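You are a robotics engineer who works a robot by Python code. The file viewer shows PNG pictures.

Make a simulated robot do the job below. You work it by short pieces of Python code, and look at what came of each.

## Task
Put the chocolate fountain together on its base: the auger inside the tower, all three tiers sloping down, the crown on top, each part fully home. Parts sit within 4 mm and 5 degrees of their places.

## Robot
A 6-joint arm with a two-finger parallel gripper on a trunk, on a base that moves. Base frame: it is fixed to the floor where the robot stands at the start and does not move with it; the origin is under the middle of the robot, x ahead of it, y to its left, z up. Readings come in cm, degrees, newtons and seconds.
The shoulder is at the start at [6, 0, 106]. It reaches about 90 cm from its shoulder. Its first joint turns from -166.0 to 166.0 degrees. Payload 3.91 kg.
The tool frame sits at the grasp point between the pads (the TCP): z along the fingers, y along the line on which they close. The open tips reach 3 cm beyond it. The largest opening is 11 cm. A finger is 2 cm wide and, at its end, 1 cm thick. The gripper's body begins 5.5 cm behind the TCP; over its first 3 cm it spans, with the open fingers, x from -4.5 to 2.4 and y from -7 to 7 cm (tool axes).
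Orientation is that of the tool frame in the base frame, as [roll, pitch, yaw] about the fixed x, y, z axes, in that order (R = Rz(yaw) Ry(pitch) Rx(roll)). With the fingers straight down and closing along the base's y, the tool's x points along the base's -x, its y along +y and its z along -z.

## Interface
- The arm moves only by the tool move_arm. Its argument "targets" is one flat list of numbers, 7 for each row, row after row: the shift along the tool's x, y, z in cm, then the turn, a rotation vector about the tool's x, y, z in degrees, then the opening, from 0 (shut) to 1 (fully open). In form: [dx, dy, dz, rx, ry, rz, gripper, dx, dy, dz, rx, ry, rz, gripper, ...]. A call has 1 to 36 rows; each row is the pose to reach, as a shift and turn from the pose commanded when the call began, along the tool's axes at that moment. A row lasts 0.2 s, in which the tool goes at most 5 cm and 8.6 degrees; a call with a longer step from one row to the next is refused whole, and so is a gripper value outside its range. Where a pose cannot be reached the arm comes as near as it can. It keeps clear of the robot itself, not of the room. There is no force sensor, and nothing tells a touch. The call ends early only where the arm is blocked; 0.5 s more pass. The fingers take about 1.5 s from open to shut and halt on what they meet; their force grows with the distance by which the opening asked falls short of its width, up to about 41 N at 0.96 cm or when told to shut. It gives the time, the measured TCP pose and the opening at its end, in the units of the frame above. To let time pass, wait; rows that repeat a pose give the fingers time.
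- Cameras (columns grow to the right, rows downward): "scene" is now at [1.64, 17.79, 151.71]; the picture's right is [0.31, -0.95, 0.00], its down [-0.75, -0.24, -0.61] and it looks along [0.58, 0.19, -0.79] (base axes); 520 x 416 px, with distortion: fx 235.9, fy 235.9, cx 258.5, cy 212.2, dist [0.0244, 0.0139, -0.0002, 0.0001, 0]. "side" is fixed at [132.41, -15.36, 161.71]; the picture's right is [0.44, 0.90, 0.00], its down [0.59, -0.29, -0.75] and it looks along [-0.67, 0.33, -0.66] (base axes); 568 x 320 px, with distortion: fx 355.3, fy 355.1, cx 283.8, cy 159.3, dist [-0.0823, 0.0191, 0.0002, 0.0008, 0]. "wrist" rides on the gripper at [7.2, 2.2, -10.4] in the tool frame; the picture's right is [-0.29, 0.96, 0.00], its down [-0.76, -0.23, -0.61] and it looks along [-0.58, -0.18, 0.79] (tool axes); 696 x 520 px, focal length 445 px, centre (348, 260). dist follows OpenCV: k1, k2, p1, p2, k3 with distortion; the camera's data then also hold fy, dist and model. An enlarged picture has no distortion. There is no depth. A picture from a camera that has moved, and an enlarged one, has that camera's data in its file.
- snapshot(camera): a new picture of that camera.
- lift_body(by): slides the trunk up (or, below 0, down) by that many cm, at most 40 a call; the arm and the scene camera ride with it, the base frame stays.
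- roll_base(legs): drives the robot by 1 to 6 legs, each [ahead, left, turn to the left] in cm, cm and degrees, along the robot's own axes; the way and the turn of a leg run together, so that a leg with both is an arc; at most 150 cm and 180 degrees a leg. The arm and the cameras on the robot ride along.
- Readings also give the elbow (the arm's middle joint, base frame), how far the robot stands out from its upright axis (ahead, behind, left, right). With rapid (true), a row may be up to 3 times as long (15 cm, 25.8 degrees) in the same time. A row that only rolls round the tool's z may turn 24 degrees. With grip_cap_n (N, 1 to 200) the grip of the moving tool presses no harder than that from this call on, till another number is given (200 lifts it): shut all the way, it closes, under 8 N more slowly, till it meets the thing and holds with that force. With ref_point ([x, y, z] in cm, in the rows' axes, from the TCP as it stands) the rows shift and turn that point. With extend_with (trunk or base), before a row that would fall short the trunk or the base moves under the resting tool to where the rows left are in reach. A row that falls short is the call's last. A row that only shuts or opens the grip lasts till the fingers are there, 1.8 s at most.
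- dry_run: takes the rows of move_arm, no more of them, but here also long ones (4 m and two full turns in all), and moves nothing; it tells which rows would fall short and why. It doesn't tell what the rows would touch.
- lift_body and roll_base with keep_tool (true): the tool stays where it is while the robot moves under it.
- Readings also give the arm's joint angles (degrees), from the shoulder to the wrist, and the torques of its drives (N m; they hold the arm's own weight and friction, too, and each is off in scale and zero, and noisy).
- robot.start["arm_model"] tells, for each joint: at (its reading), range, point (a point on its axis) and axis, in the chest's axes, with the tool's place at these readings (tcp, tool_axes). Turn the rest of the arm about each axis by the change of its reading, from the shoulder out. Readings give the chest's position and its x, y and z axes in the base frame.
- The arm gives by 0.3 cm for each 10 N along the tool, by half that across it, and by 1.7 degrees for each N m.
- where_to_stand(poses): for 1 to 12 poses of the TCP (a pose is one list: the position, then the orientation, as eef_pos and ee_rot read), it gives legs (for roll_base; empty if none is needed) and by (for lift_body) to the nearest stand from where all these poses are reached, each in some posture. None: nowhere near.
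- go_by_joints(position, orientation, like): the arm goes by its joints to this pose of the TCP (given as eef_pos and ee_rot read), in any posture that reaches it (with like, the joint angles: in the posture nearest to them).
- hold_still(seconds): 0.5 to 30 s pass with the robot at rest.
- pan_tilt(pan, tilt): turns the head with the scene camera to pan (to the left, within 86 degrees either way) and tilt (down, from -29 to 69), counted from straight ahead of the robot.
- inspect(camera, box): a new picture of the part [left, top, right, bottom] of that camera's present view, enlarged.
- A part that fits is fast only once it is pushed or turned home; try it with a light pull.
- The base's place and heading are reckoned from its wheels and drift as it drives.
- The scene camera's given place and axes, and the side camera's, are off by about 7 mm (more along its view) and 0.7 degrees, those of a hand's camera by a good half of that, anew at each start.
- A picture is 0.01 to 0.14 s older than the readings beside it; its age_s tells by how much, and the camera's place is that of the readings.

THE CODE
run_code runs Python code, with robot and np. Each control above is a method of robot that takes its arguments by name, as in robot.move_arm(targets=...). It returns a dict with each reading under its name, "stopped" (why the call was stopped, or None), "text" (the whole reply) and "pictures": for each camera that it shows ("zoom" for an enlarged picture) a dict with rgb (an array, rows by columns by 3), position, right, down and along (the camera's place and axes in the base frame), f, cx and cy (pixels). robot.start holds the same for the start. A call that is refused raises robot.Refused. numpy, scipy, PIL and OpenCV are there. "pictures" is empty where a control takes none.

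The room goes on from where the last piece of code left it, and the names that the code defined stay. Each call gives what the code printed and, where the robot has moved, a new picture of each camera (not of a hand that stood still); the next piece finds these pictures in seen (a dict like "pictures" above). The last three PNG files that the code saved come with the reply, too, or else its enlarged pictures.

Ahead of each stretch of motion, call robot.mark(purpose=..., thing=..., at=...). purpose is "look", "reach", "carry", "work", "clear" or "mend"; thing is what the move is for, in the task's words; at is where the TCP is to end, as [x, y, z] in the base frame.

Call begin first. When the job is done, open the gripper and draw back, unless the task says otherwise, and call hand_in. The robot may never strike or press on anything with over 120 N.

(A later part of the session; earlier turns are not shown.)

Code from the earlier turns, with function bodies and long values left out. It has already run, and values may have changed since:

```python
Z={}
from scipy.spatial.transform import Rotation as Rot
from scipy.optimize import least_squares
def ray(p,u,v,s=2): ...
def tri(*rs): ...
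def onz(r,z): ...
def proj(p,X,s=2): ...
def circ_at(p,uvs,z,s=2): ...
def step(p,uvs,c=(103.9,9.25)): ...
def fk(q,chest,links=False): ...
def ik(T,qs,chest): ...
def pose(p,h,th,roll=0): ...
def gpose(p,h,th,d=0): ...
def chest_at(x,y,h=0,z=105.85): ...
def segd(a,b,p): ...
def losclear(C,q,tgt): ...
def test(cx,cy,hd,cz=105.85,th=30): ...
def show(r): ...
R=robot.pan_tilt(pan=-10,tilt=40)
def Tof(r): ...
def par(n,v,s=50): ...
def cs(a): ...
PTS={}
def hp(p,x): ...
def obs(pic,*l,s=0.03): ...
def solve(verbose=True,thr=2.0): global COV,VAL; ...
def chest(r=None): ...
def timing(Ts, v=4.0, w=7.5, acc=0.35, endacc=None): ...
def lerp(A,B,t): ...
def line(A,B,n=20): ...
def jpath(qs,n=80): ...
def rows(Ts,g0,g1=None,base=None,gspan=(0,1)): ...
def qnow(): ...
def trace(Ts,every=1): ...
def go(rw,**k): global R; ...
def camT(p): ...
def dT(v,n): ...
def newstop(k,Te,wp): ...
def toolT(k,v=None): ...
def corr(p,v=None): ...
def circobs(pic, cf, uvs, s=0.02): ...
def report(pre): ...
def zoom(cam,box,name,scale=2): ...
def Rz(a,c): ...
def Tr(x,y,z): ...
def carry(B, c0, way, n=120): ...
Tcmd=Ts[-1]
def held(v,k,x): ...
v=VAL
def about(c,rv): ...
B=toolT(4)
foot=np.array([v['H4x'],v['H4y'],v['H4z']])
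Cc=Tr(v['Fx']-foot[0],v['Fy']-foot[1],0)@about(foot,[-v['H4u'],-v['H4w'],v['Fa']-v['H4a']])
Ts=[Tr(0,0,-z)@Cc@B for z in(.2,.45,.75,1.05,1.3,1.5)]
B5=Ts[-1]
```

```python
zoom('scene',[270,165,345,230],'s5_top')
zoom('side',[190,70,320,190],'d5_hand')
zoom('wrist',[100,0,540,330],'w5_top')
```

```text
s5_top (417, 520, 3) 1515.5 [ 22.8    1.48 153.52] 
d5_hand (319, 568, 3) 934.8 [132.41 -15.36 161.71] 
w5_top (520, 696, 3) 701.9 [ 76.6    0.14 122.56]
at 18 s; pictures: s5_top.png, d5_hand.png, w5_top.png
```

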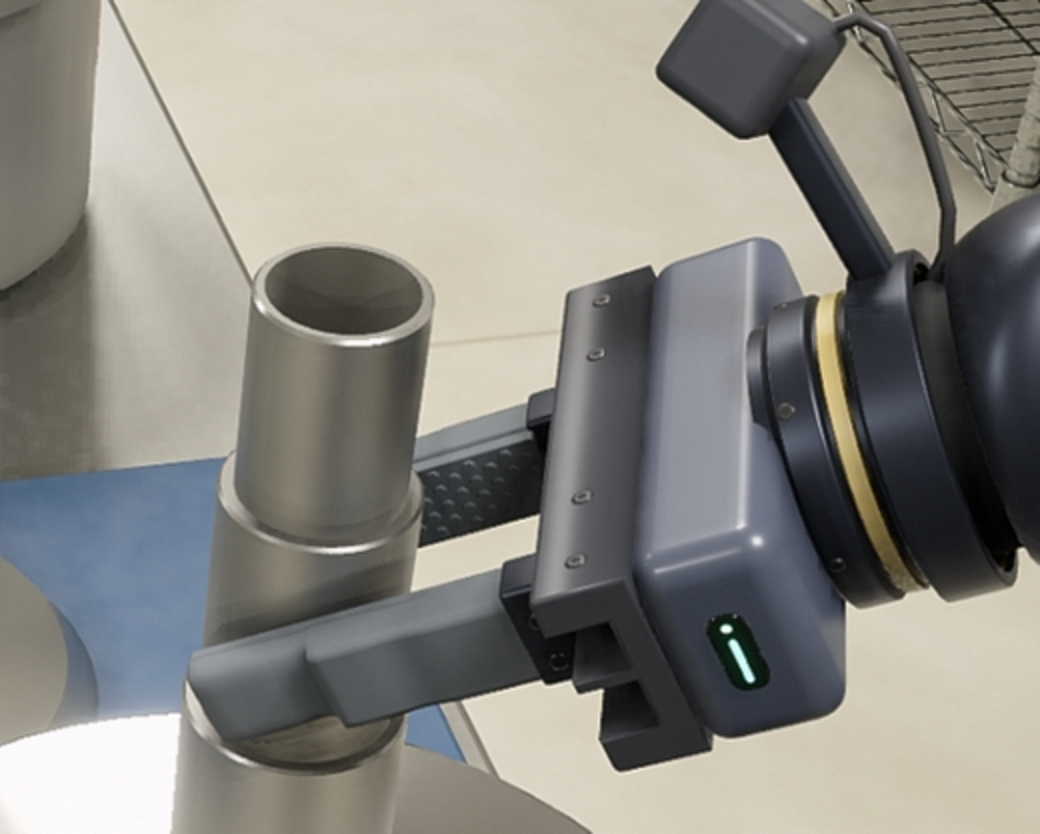

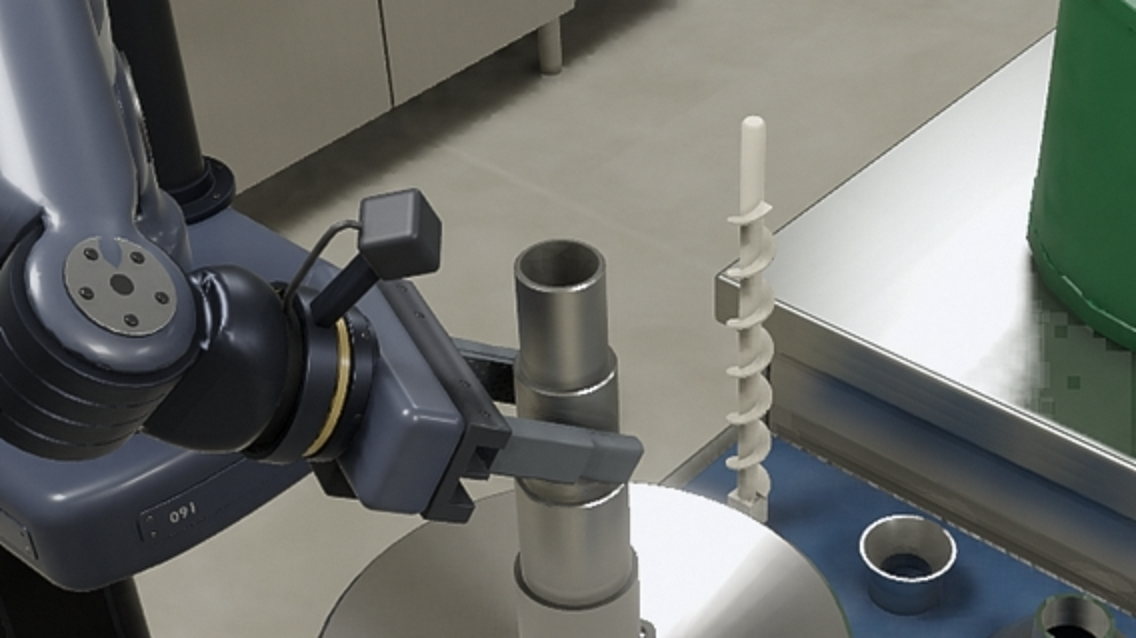

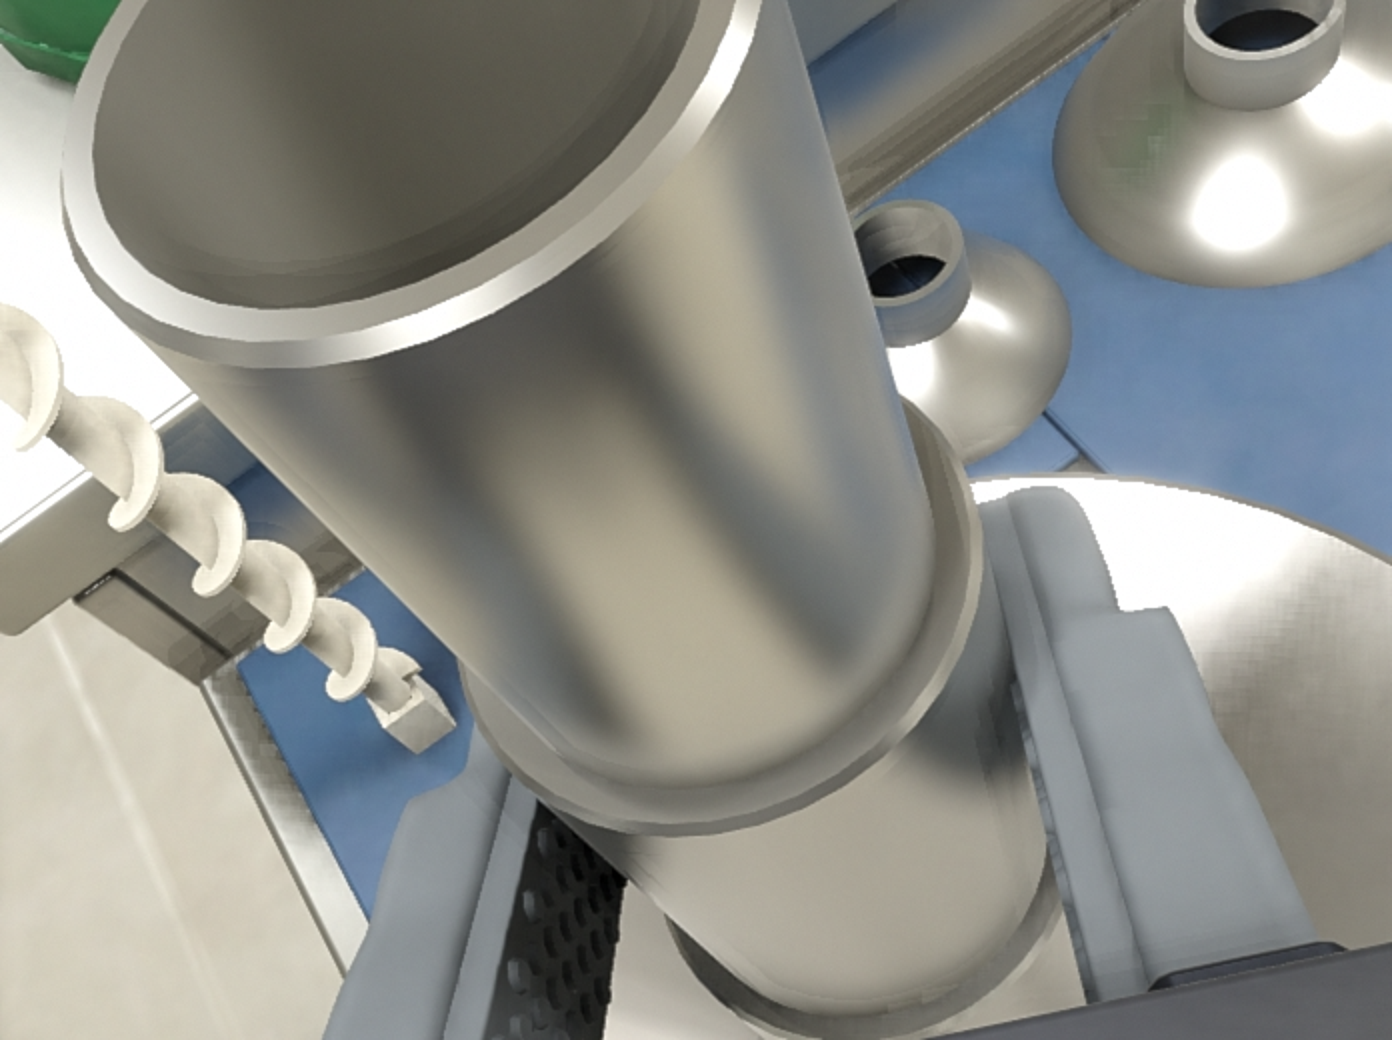

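```python
def fit_tower(ob,x0=(74.1,6.2,94.3,-10,0,0)):
    def pts(x):
        v=dict(zip(['Hx','Hy','Hz','Ha','Hu','Hw'],x))
        d={k:held(v,'H',np.r_[VAL['pinR']*cs(a),VAL['eyeH']]) for k,a in zip('CAB',(0,120,240))};d['top']=held(v,'H',[0,0,VAL['TH']]);return d
    def f(x):
        d=pts(x);r=[]
        for pic,n,u,w in ob:
            p=corr(Z[pic]);r+=list((proj(p,d[n])[0]-[u,w])/2/p['f']*((d[n]-p['position'])@p['along']))
        return r
    r=least_squares(f,x0);print('pose',r.x,'res',r.fun)
    d=pts(r.x)
    for k in 'ABC': print(k,d[k]-PTS['pin'+k](VAL,None)-[0,0,VAL['eyeH']])
    return r.x
x5=fit_tower([('s5_pins','A',260,403),('s5_pins','B',602,542),('d5_pins','B',290,198),('d5_pins','C',497,381),('s5_top','top',343,290),('d5_hand','top',561,263)])
newstop(5,Tof(R),Z['w5_top'])
obs('s5_top',('sppo',602,300),('sppi',596,354),('spni',581,496),('spno',575,560))
solve(False)
for T in (B5,toolT(5)): print(T[:3,3],Rot.from_matrix(T[:3,:3]).as_euler('xyz',degrees=True))
print(np.degrees(Rot.from_matrix(toolT(5)[:3,:3]@B5[:3,:3].T).as_rotvec()))
```

```text
pose [ 74.13   6.06  94.22 -13.14  -0.45   0.27] res [ 0.    0.   -0.01 -0.04 -0.01 -0.02 -0.   -0.01 -0.03  0.01 -0.03  0.04]
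A [0.56 0.07 0.01]
B [-0.42  0.22  0.07]
C [-0.06 -0.7   0.02]
chi2 132.72192285371517 n 273
  big ('s4_pins', 'pinA') [ 0.01 -0.07]
  big ('s4_pins', 'pinB') [ 0.05 -0.08]
[ 74.14   5.49 110.83] [-179.87  -59.79   91.97]
[ 74.23   5.38 111.12] [-179.21  -59.84   91.17]
[ 0.04  0.34 -0.22]
at 18 s; pictures: none, as the robot has not moved
```

```python
def Hpose(x):
    T=np.eye(4);T[:3,:3]=(Rot.from_rotvec(np.radians([x[4],x[5],0]))*Rot.from_euler('z',x[3],degrees=True)).as_matrix();T[:3,3]=x[:3];return T
v=VAL
Tn=Hpose([v['Fx'],v['Fy'],v['pinZ']+.5,v['Fa'],0,0])@np.linalg.inv(Hpose(x5))@toolT(5)
Up=Tr(0,0,.7)@B5
Ts=[Tr(0,0,.35)@B5,Up]+[lerp(Up,Tn,t) for t in(.2,.5,.8,1,1)]
robot.mark(purpose='mend',thing='tower',at=Tn[:3,3].round(1).tolist())
go(rows(Ts,0,base=B5));print(Tn[:3,3],Rot.from_matrix(Tn[:3,:3]).as_euler('xyz',degrees=True))
zoom('scene',[265,228,313,272],'s6_pins')
zoom('side',[235,178,295,225],'d6_pins')
zoom('scene',[270,165,345,230],'s6_top')
```

```text
{'stopped': None, 'time_s': 19.5, 'eef_pos': [74.17, 5.28, 111.84], 'ee_rot': [-179.2, -60.2, 99.8], 'finger_gap': 4.24, 'joint angles': [27.8, 32.2, 0.0, 81.8, 57.4, 89.3, 62.9], 'joint torques': [-0.17, -25.07, 0.13, -9.8, 1.09, 0.74, -0.03], 'robot x, y, heading': [25.88, -12.51, 24.6], 'chest position': [25.78, -12.2, 105.99]}
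[ 74.25   5.4  111.59] [-179.77  -60.28  100.8 ]
s6_pins (417, 520, 3) 2240.3 [ 22.87   1.49 153.52] 
d6_pins (319, 568, 3) 2396.1 [132.41 -15.36 161.71] 
s6_top (417, 520, 3) 1515.5 [ 22.87   1.49 153.52]
at 20 s; pictures: scene, wrist, side, s6_pins.png, d6_pins.png, s6_top.png
```

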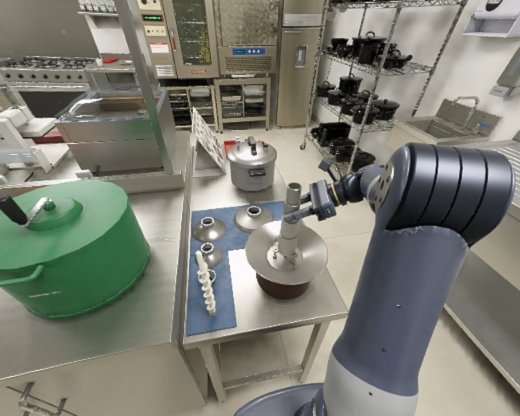

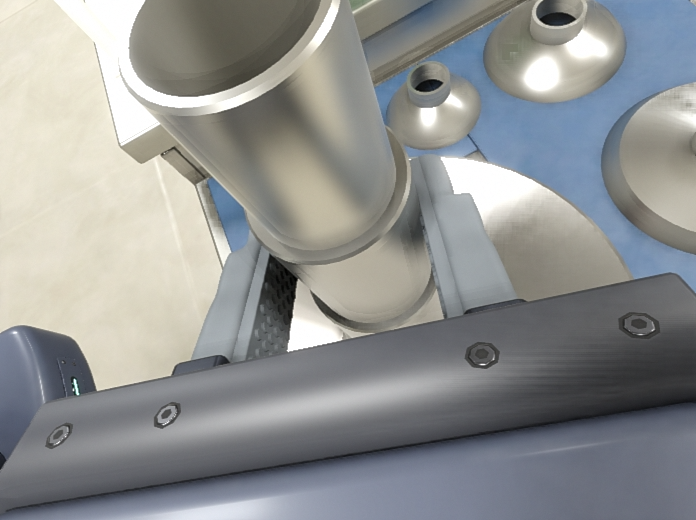

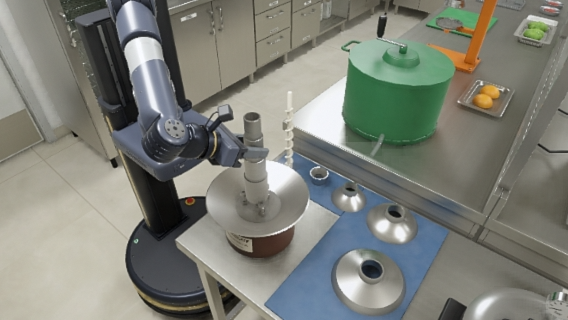

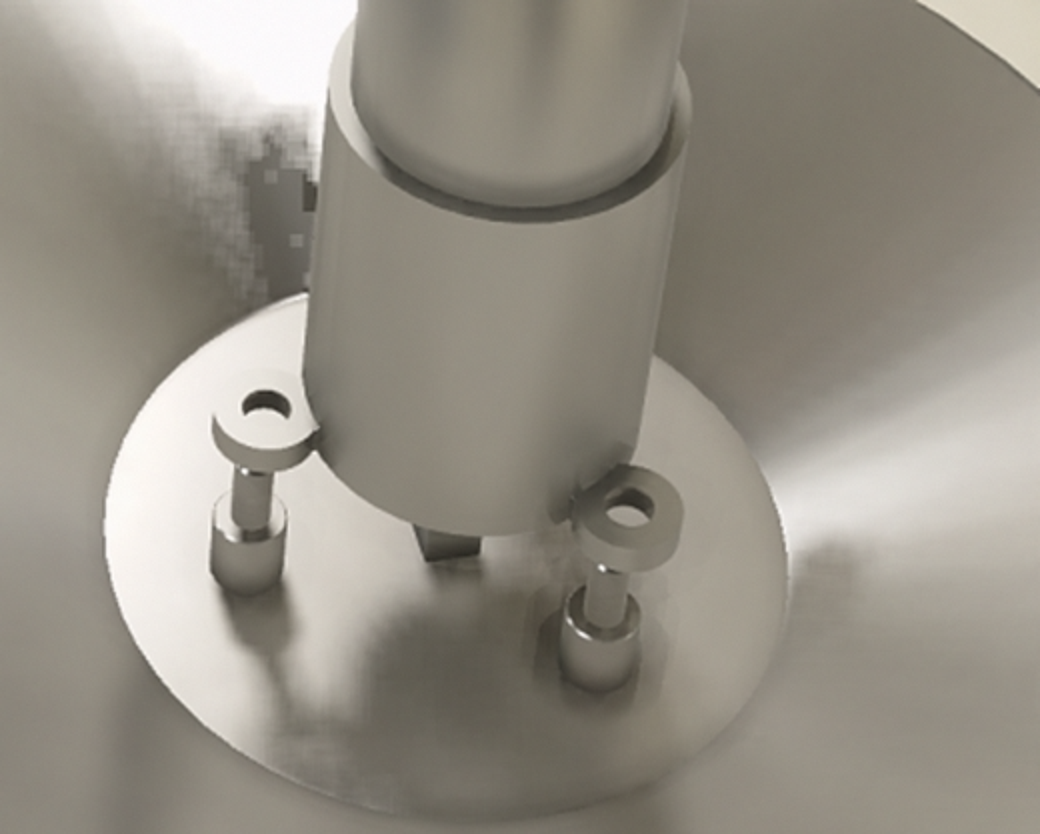

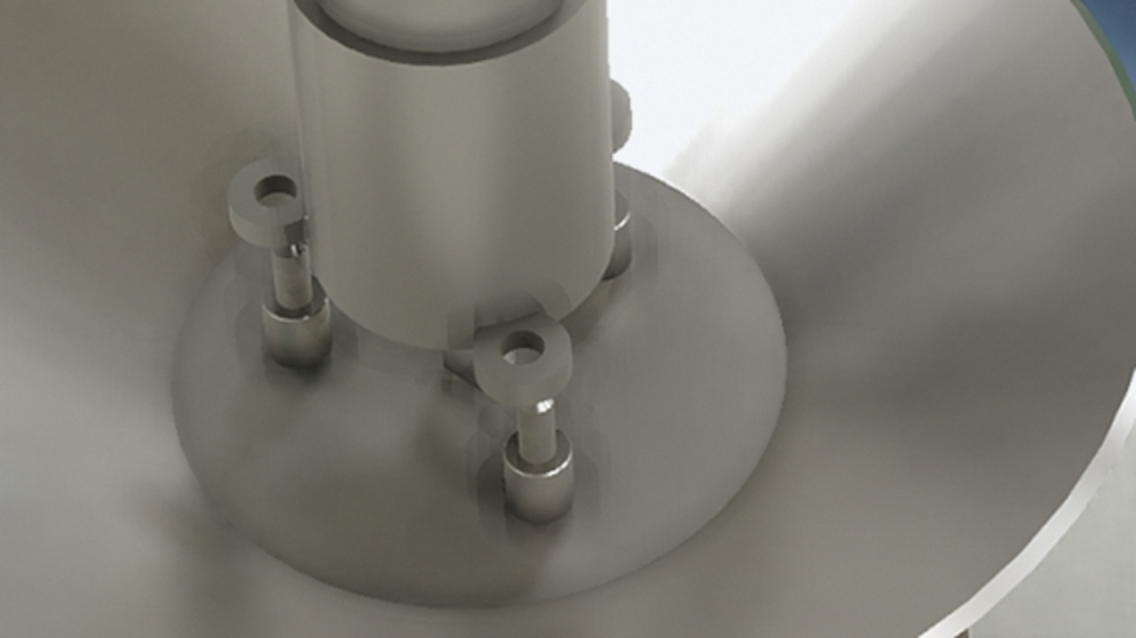

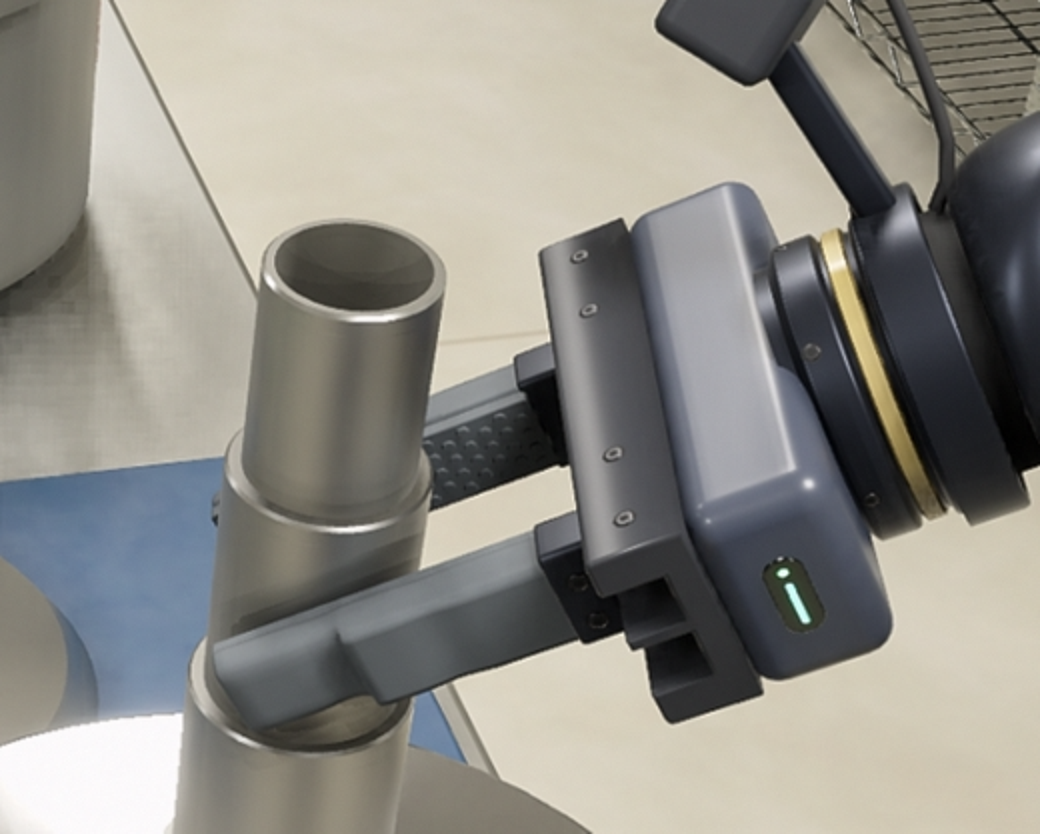

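```python
zoom('side',[190,70,320,190],'d6_hand')
```

```text
d6_hand (319, 568, 3) 934.8 [132.41 -15.36 161.71]
at 20 s; pictures: d6_hand.png
```

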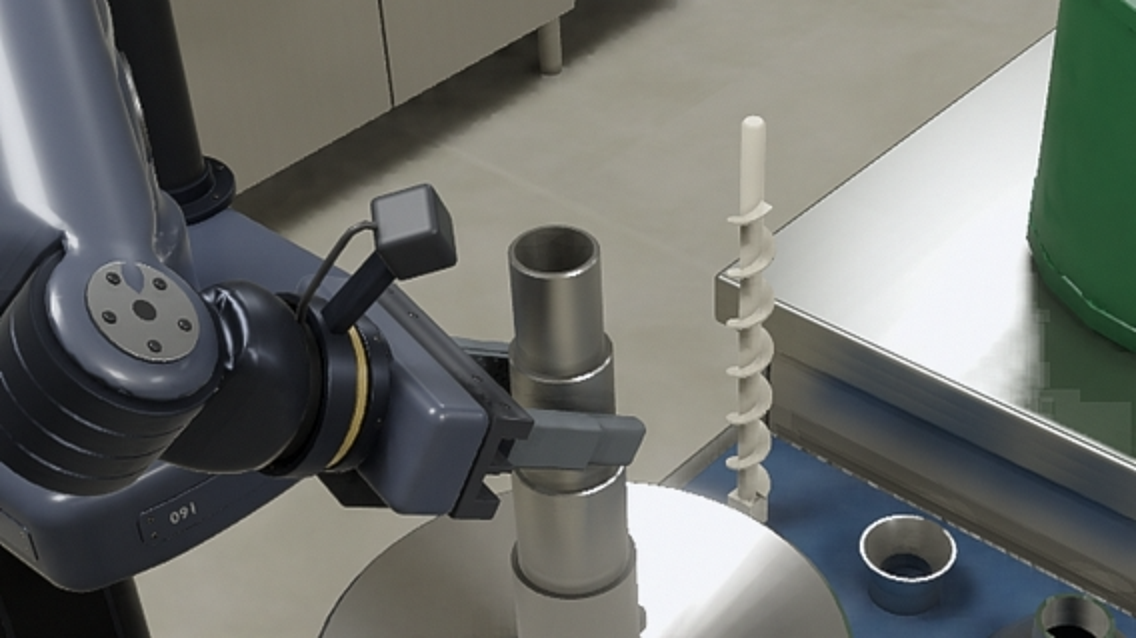

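```python
x6=fit_tower([('s6_pins','A',267,405),('s6_pins','B',629,506),('d6_pins','B',276,191),('d6_pins','C',522,348),('s6_top','top',353,266),('d6_hand','top',554,249)])
print(VAL['Fx'],VAL['Fy'],VAL['Fa'],VAL['pinZ'])
newstop(6,Tof(R),seen['wrist'])
obs('s6_top',('sppo',579,256),('sppi',588,310),('spni',613,453),('spno',624,518))
solve(False)
for T in (Tn,toolT(6)): print(T[:3,3],Rot.from_matrix(T[:3,:3]).as_euler('xyz',degrees=True))
print(np.degrees(Rot.from_matrix(toolT(6)[:3,:3]@Tn[:3,:3].T).as_rotvec()))
```

```text
pose [74.03  6.05 94.9  -4.55 -0.04  0.22] res [-0.   -0.01  0.01 -0.03 -0.   -0.01 -0.01 -0.02 -0.    0.03  0.    0.03]
A [-0.04 -0.13  0.7 ]
B [-0.1  -0.13  0.71]
C [-0.07 -0.18  0.68]
74.10025907955712 6.200607845196486 -3.995488940304451 94.20177186655816
chi2 133.5681470221519 n 281
  big ('s4_pins', 'pinA') [ 0.01 -0.07]
  big ('s4_pins', 'pinB') [ 0.05 -0.08]
[ 74.25   5.4  111.59] [-179.77  -60.28  100.8 ]
[ 74.2    5.27 111.8 ] [-179.27  -60.25   99.94]
[-0.08  0.24 -0.43]
at 20 s; pictures: none, as the robot has not moved
```

```python
v=VAL;B=toolT(6)
Tn=Hpose([v['Fx'],v['Fy']-.03,v['pinZ']+.3,v['Fa'],0,0])@np.linalg.inv(Hpose(x6))@B
Ts=[lerp(B,Tn,t) for t in(.35,.7,1,1)]
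robot.mark(purpose='carry',thing='tower',at=(Tr(0,0,-1.9)@Tn)[:3,3].round(1).tolist())
go(rows(Ts,0,base=B));print(Tn[:3,3],Rot.from_matrix(Tn[:3,:3]).as_euler('xyz',degrees=True))
zoom('scene',[265,228,313,272],'s7_pins')
zoom('side',[235,178,295,225],'d7_pins')
```

```text
{'stopped': None, 'time_s': 20.5, 'eef_pos': [74.31, 5.38, 111.23], 'ee_rot': [179.9, -60.0, 101.1], 'finger_gap': 4.24, 'joint angles': [27.6, 32.8, 0.0, 81.8, 57.3, 89.0, 62.0], 'joint torques': [-0.4, -24.85, -0.22, -9.76, 1.1, 0.71, -0.04], 'robot x, y, heading': [25.88, -12.51, 24.6], 'chest position': [25.78, -12.2, 105.99]}
[ 74.22   5.38 111.4 ] [-179.71  -60.25  100.87]
s7_pins (417, 520, 3) 2240.3 [ 22.86   1.49 153.51] 
d7_pins (319, 568, 3) 2396.1 [132.41 -15.36 161.71]
at 21 s; pictures: scene, wrist, side, s7_pins.png, d7_pins.png
```

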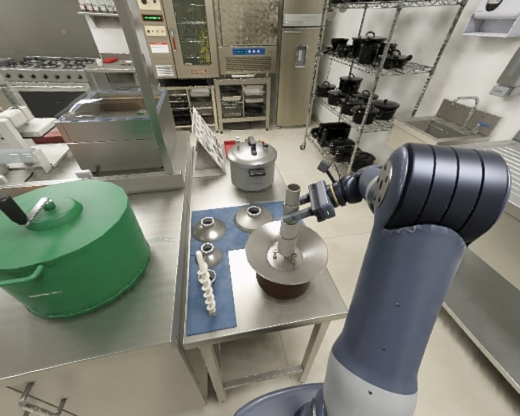

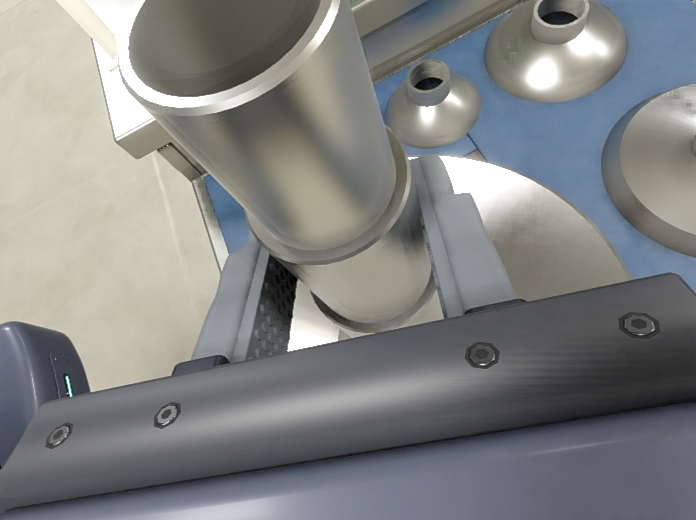

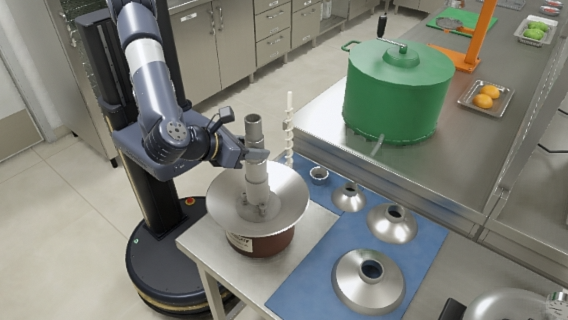

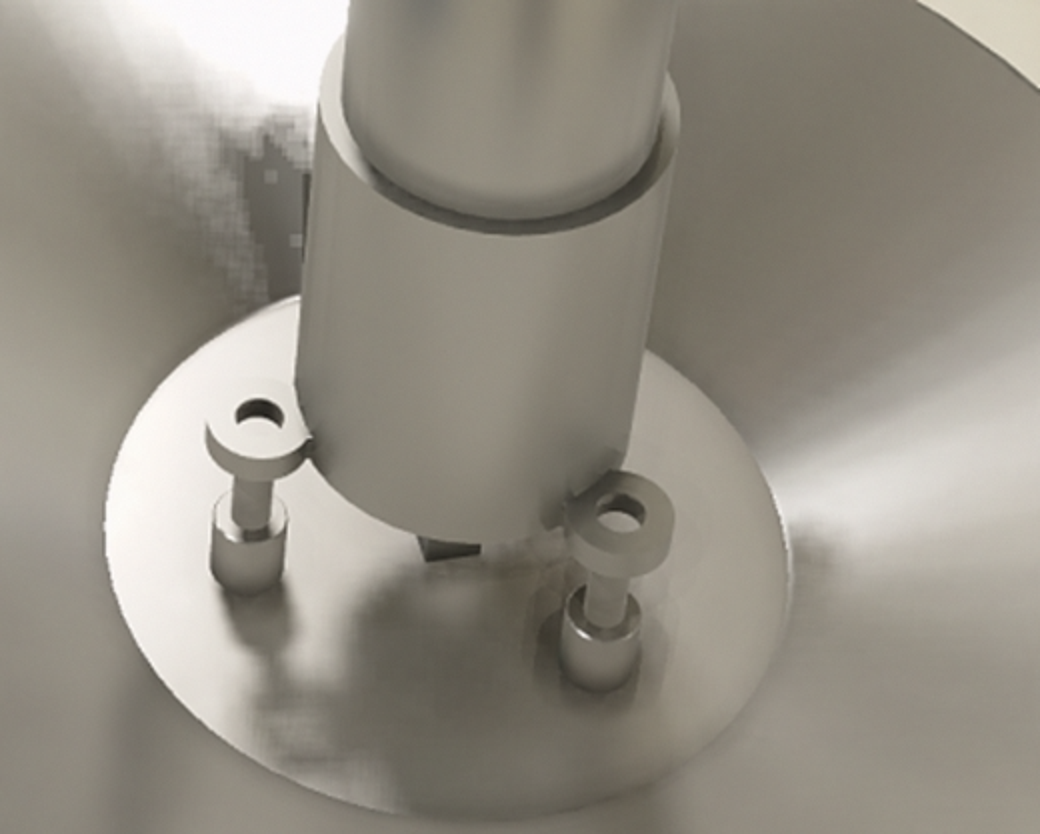

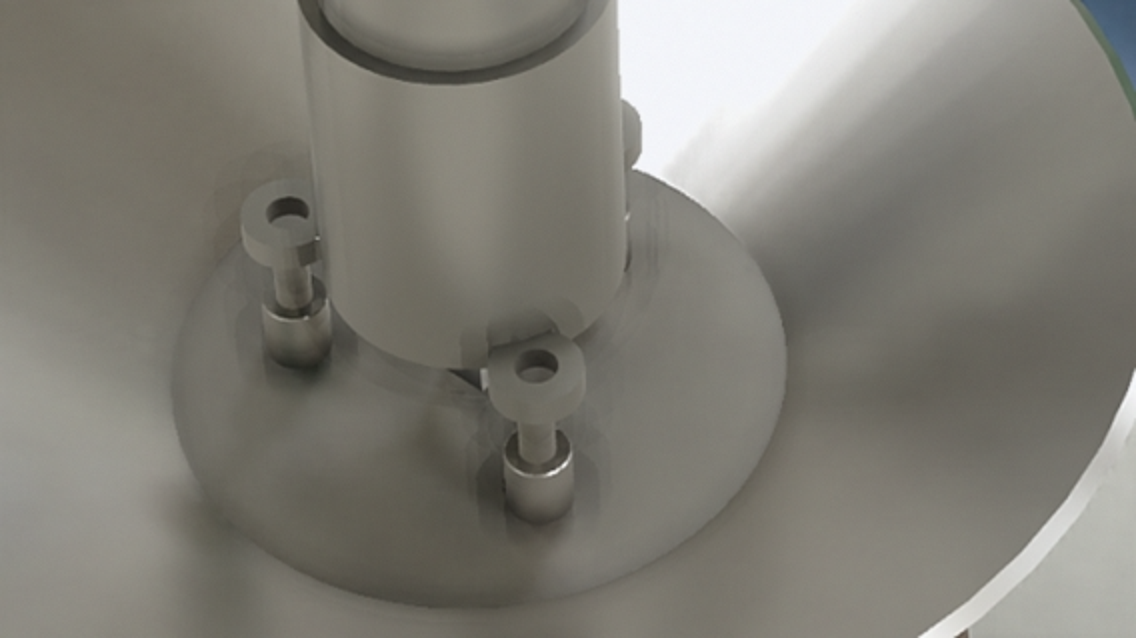

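```python
x7=fit_tower([('s7_pins','A',260,413),('s7_pins','B',621,511),('d7_pins','B',288,213),('d7_pins','C',537,366)],x0=x6)
for pic in('s7_pins','d7_pins'):
    p=corr(Z[pic]);print(pic,[proj(p,PTS['pin'+k](VAL,None)+[0,0,1.0]).round(0) for k in 'ABC'],[proj(p,PTS['sh'+k](VAL,None)).round(0) for k in 'ABC'])
```

```text
pose [74.19  6.22 94.46 -3.56  0.84  0.52] res [-0.01 -0.    0.   -0.   -0.01  0.   -0.    0.  ]
A [ 0.07 -0.    0.32]
B [ 0.12 -0.01  0.24]
C [0.1  0.04 0.22]
s7_pins [array([[258., 415.]]), array([[620., 512.]]), array([[514., 239.]])] [array([[250., 515.]]), array([[604., 611.]]), array([[501., 338.]])]
d7_pins [array([[594., 119.]]), array([[285., 205.]]), array([[533., 359.]])] [array([[597., 211.]]), array([[295., 297.]]), array([[538., 451.]])]
at 21 s; pictures: none, as the robot has not moved
```

```python
B=Tn
Ts=[Tr(-.08,-.01,-z)@B for z in(.08,.2,.35,.55,.75)]
go(rows(Ts,0,base=B));Tn=Ts[-1]
zoom('scene',[265,228,313,272],'s8_pins')
zoom('side',[235,178,295,225],'d8_pins')
```

```text
{'stopped': None, 'time_s': 21.8, 'eef_pos': [74.33, 5.36, 110.42], 'ee_rot': [179.9, -60.3, 101.2], 'finger_gap': 4.24, 'joint angles': [27.7, 33.3, 0.0, 82.5, 57.4, 88.4, 60.8], 'joint torques': [0.11, -25.32, -0.23, -9.57, 0.98, 0.78, -0.05], 'robot x, y, heading': [25.88, -12.51, 24.6], 'chest position': [25.78, -12.2, 105.99]}
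s8_pins (417, 520, 3) 2240.3 [ 22.87   1.49 153.51] 
d8_pins (319, 568, 3) 2396.1 [132.41 -15.36 161.71]
at 22 s; pictures: scene, wrist, side, s8_pins.png, d8_pins.png
```

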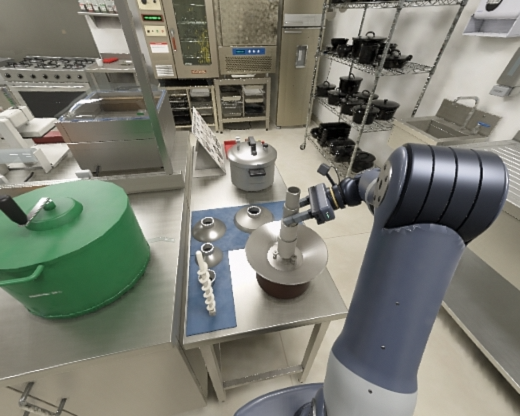

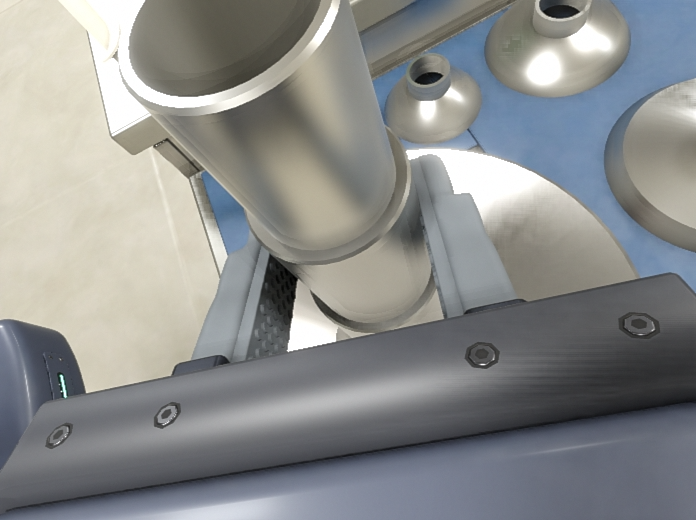

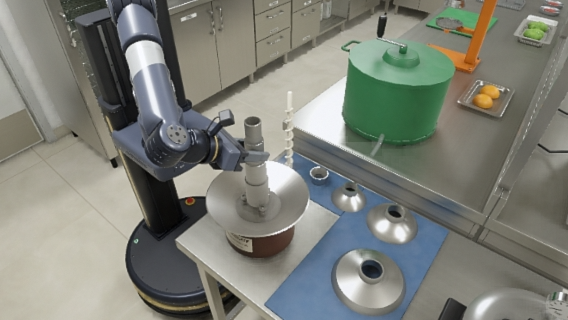

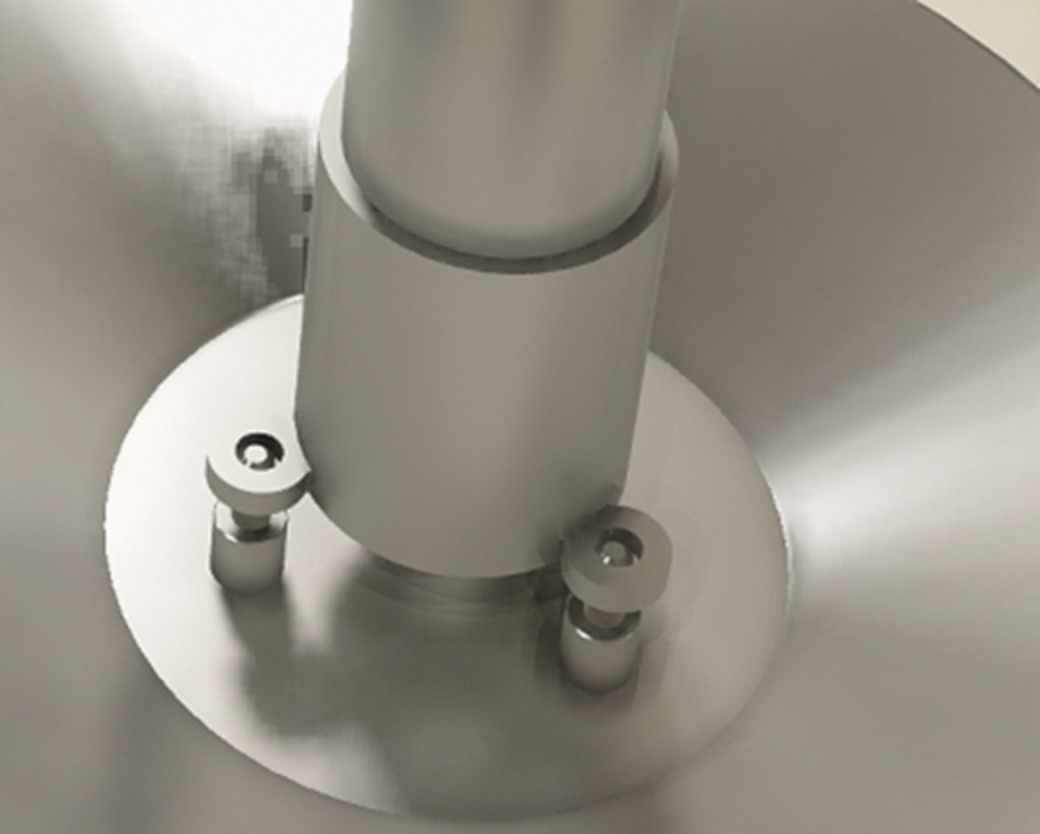

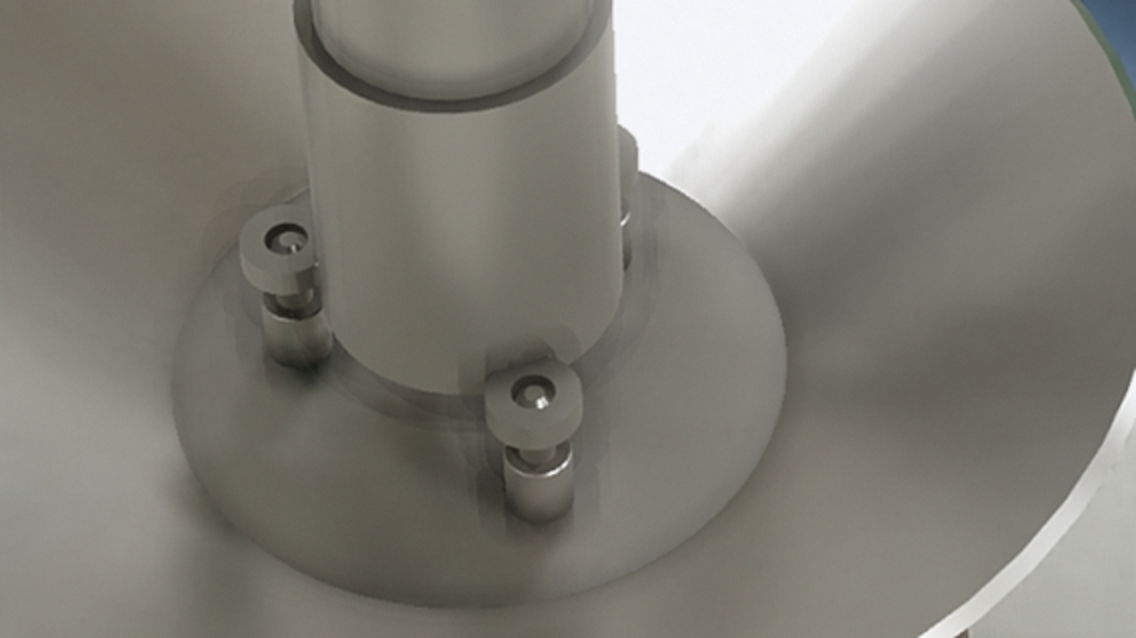

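```python
B=Tn
Ts=[Tr(0,.02,-z)@B for z in(.2,.5,.8,1.05,1.2)]
go(rows(Ts,0,base=B));Tn=Ts[-1]
zoom('scene',[265,228,313,272],'s9_pins')
zoom('side',[235,178,295,225],'d9_pins')
```

```text
{'stopped': None, 'time_s': 23.1, 'eef_pos': [74.2, 5.45, 109.25], 'ee_rot': [-180.0, -60.1, 101.1], 'finger_gap': 4.24, 'joint angles': [27.5, 34.3, 0.0, 83.1, 57.4, 87.5, 59.7], 'joint torques': [-0.42, -23.87, 0.02, -9.79, 0.98, 0.58, -0.03], 'robot x, y, heading': [25.88, -12.51, 24.6], 'chest position': [25.76, -12.21, 106.0]}
s9_pins (417, 520, 3) 2240.3 [ 22.84   1.48 153.52] 
d9_pins (319, 568, 3) 2396.1 [132.41 -15.36 161.71]
at 23 s; pictures: scene, wrist, side, s9_pins.png, d9_pins.png
```

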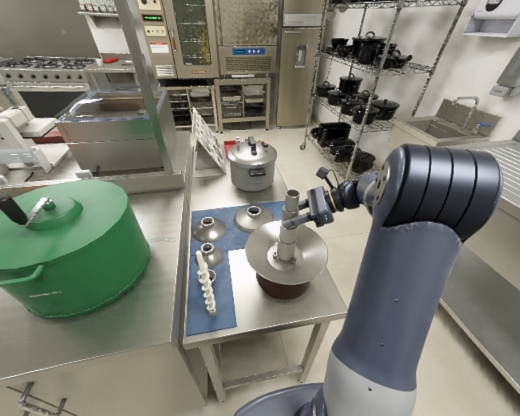

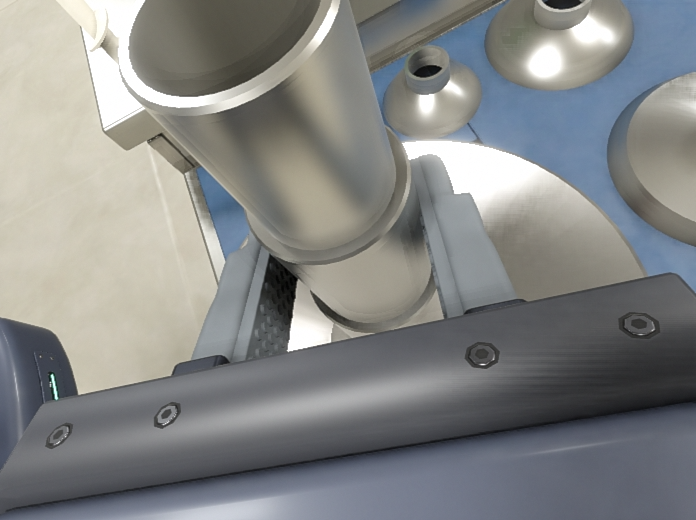

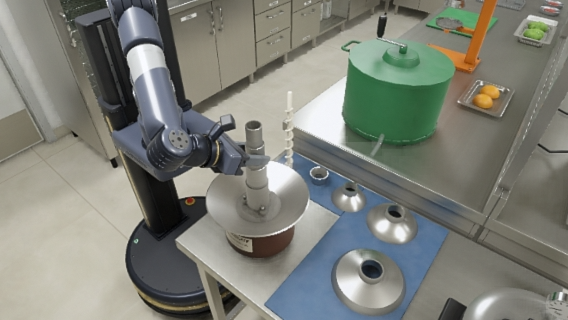

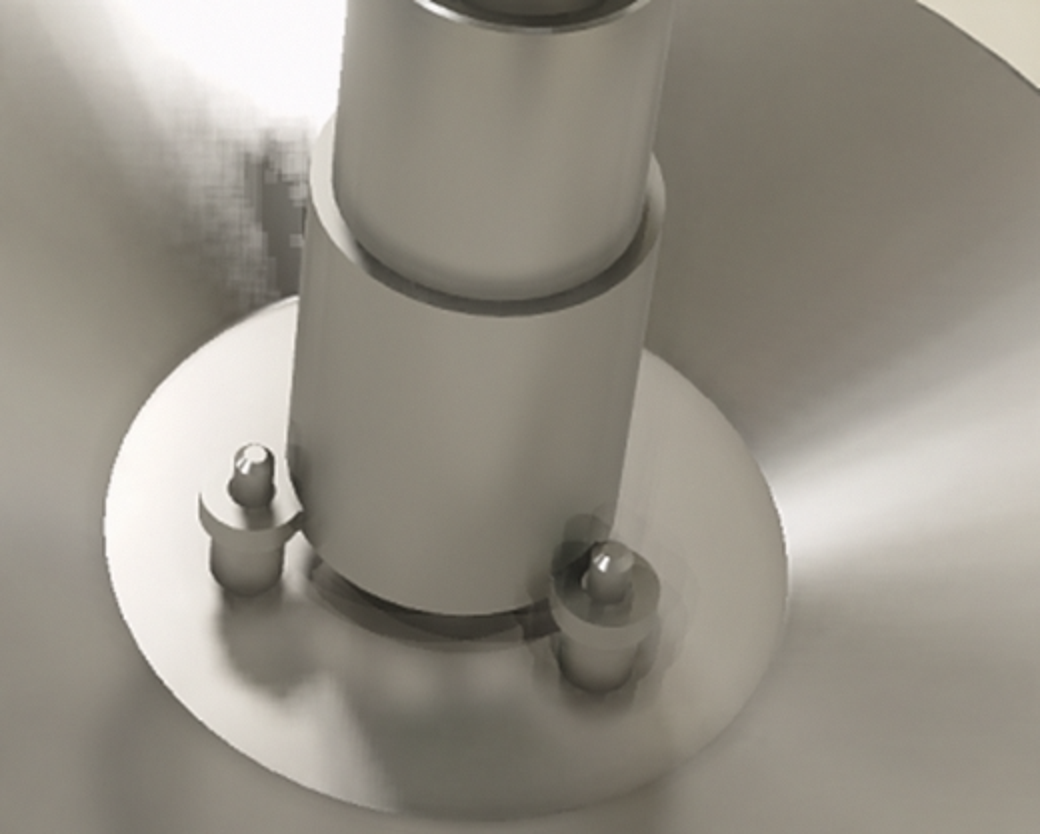

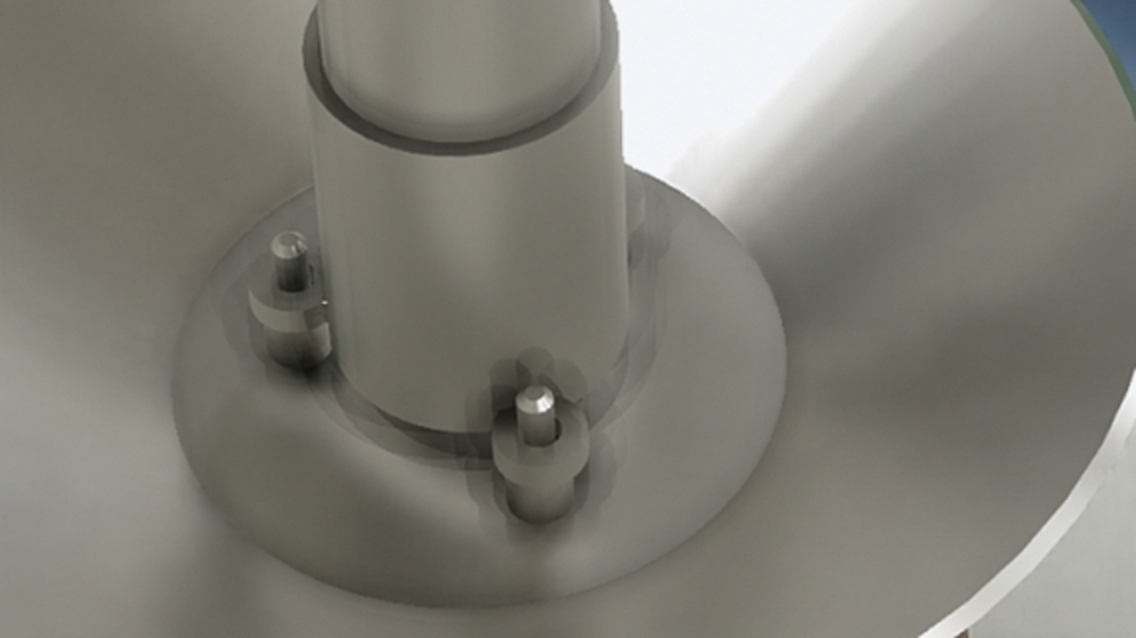

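```python
x9=fit_tower([('s9_pins','A',252,489),('s9_pins','B',607,584),('d9_pins','B',293,275),('d9_pins','C',541,430)],x0=x6);print('shoulder',VAL['shZ'])
def sqfit(ob,x0):
    # ob: (pic,corner index,level,u,v); x=(cx,cy,ang,side,z0,z1)
    def f(x):
        r=[]
        for pic,k,l,u,w in ob:
            p=corr(Z[pic]);X=np.r_[x[:2]+x[3]/2**.5*cs(x[2]+45+90*k),x[4+l]]
            r+=list((proj(p,X)[0]-[u,w])/2/p['f']*((X-p['position'])@p['along']))
        return r
    r=least_squares(f,x0);print(r.x,r.fun);return r.x
# corners: 0 far-left,1 near-left,2 near-right,3 far-right
sq=sqfit([('w1_pins',2,0,622,457),('w1_pins',1,0,720,431),('w1_pins',3,1,682,633),('w1_pins',0,1,783,607),('w1_pins',2,1,671,549),('w1_pins',1,1,772,521),
 ('s1_pins',1,0,451,474),('s1_pins',2,0,519,467),('s1_pins',0,0,433,421),('d_pins',3,0,545,343),('d_pins',2,1,495,240),('d_pins',0,1,582,235)],[74.1,6.2,25,1,91.3,93.2])
zoom('scene',[192,290,232,322],'s9_sock')
zoom('side',[275,150,305,175],'d9_sock')
```

```text
pose [74.08  6.25 92.6  -3.22  0.64  1.51] res [-0.01 -0.    0.02  0.    0.01 -0.   -0.    0.  ]
A [-0.05  0.01 -1.53]
B [ 0.04  0.01 -1.59]
C [-0.    0.08 -1.7 ]
shoulder 92.60165033632887
[74.09  6.19 25.26  0.98 91.32 93.23] [ 0.01  0.02  0.01  0.01 -0.01 -0.   -0.01 -0.01 -0.02 -0.02 -0.   -0.01
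 -0.02  0.01 -0.02 -0.02 -0.01 -0.01 -0.    0.04  0.   -0.01 -0.03 -0.03]
s9_sock (417, 520, 3) 3075.9 [ 22.84   1.48 153.52] 
d9_sock (319, 568, 3) 4519.4 [132.41 -15.36 161.71]
at 23 s; pictures: s9_sock.png, d9_sock.png
```

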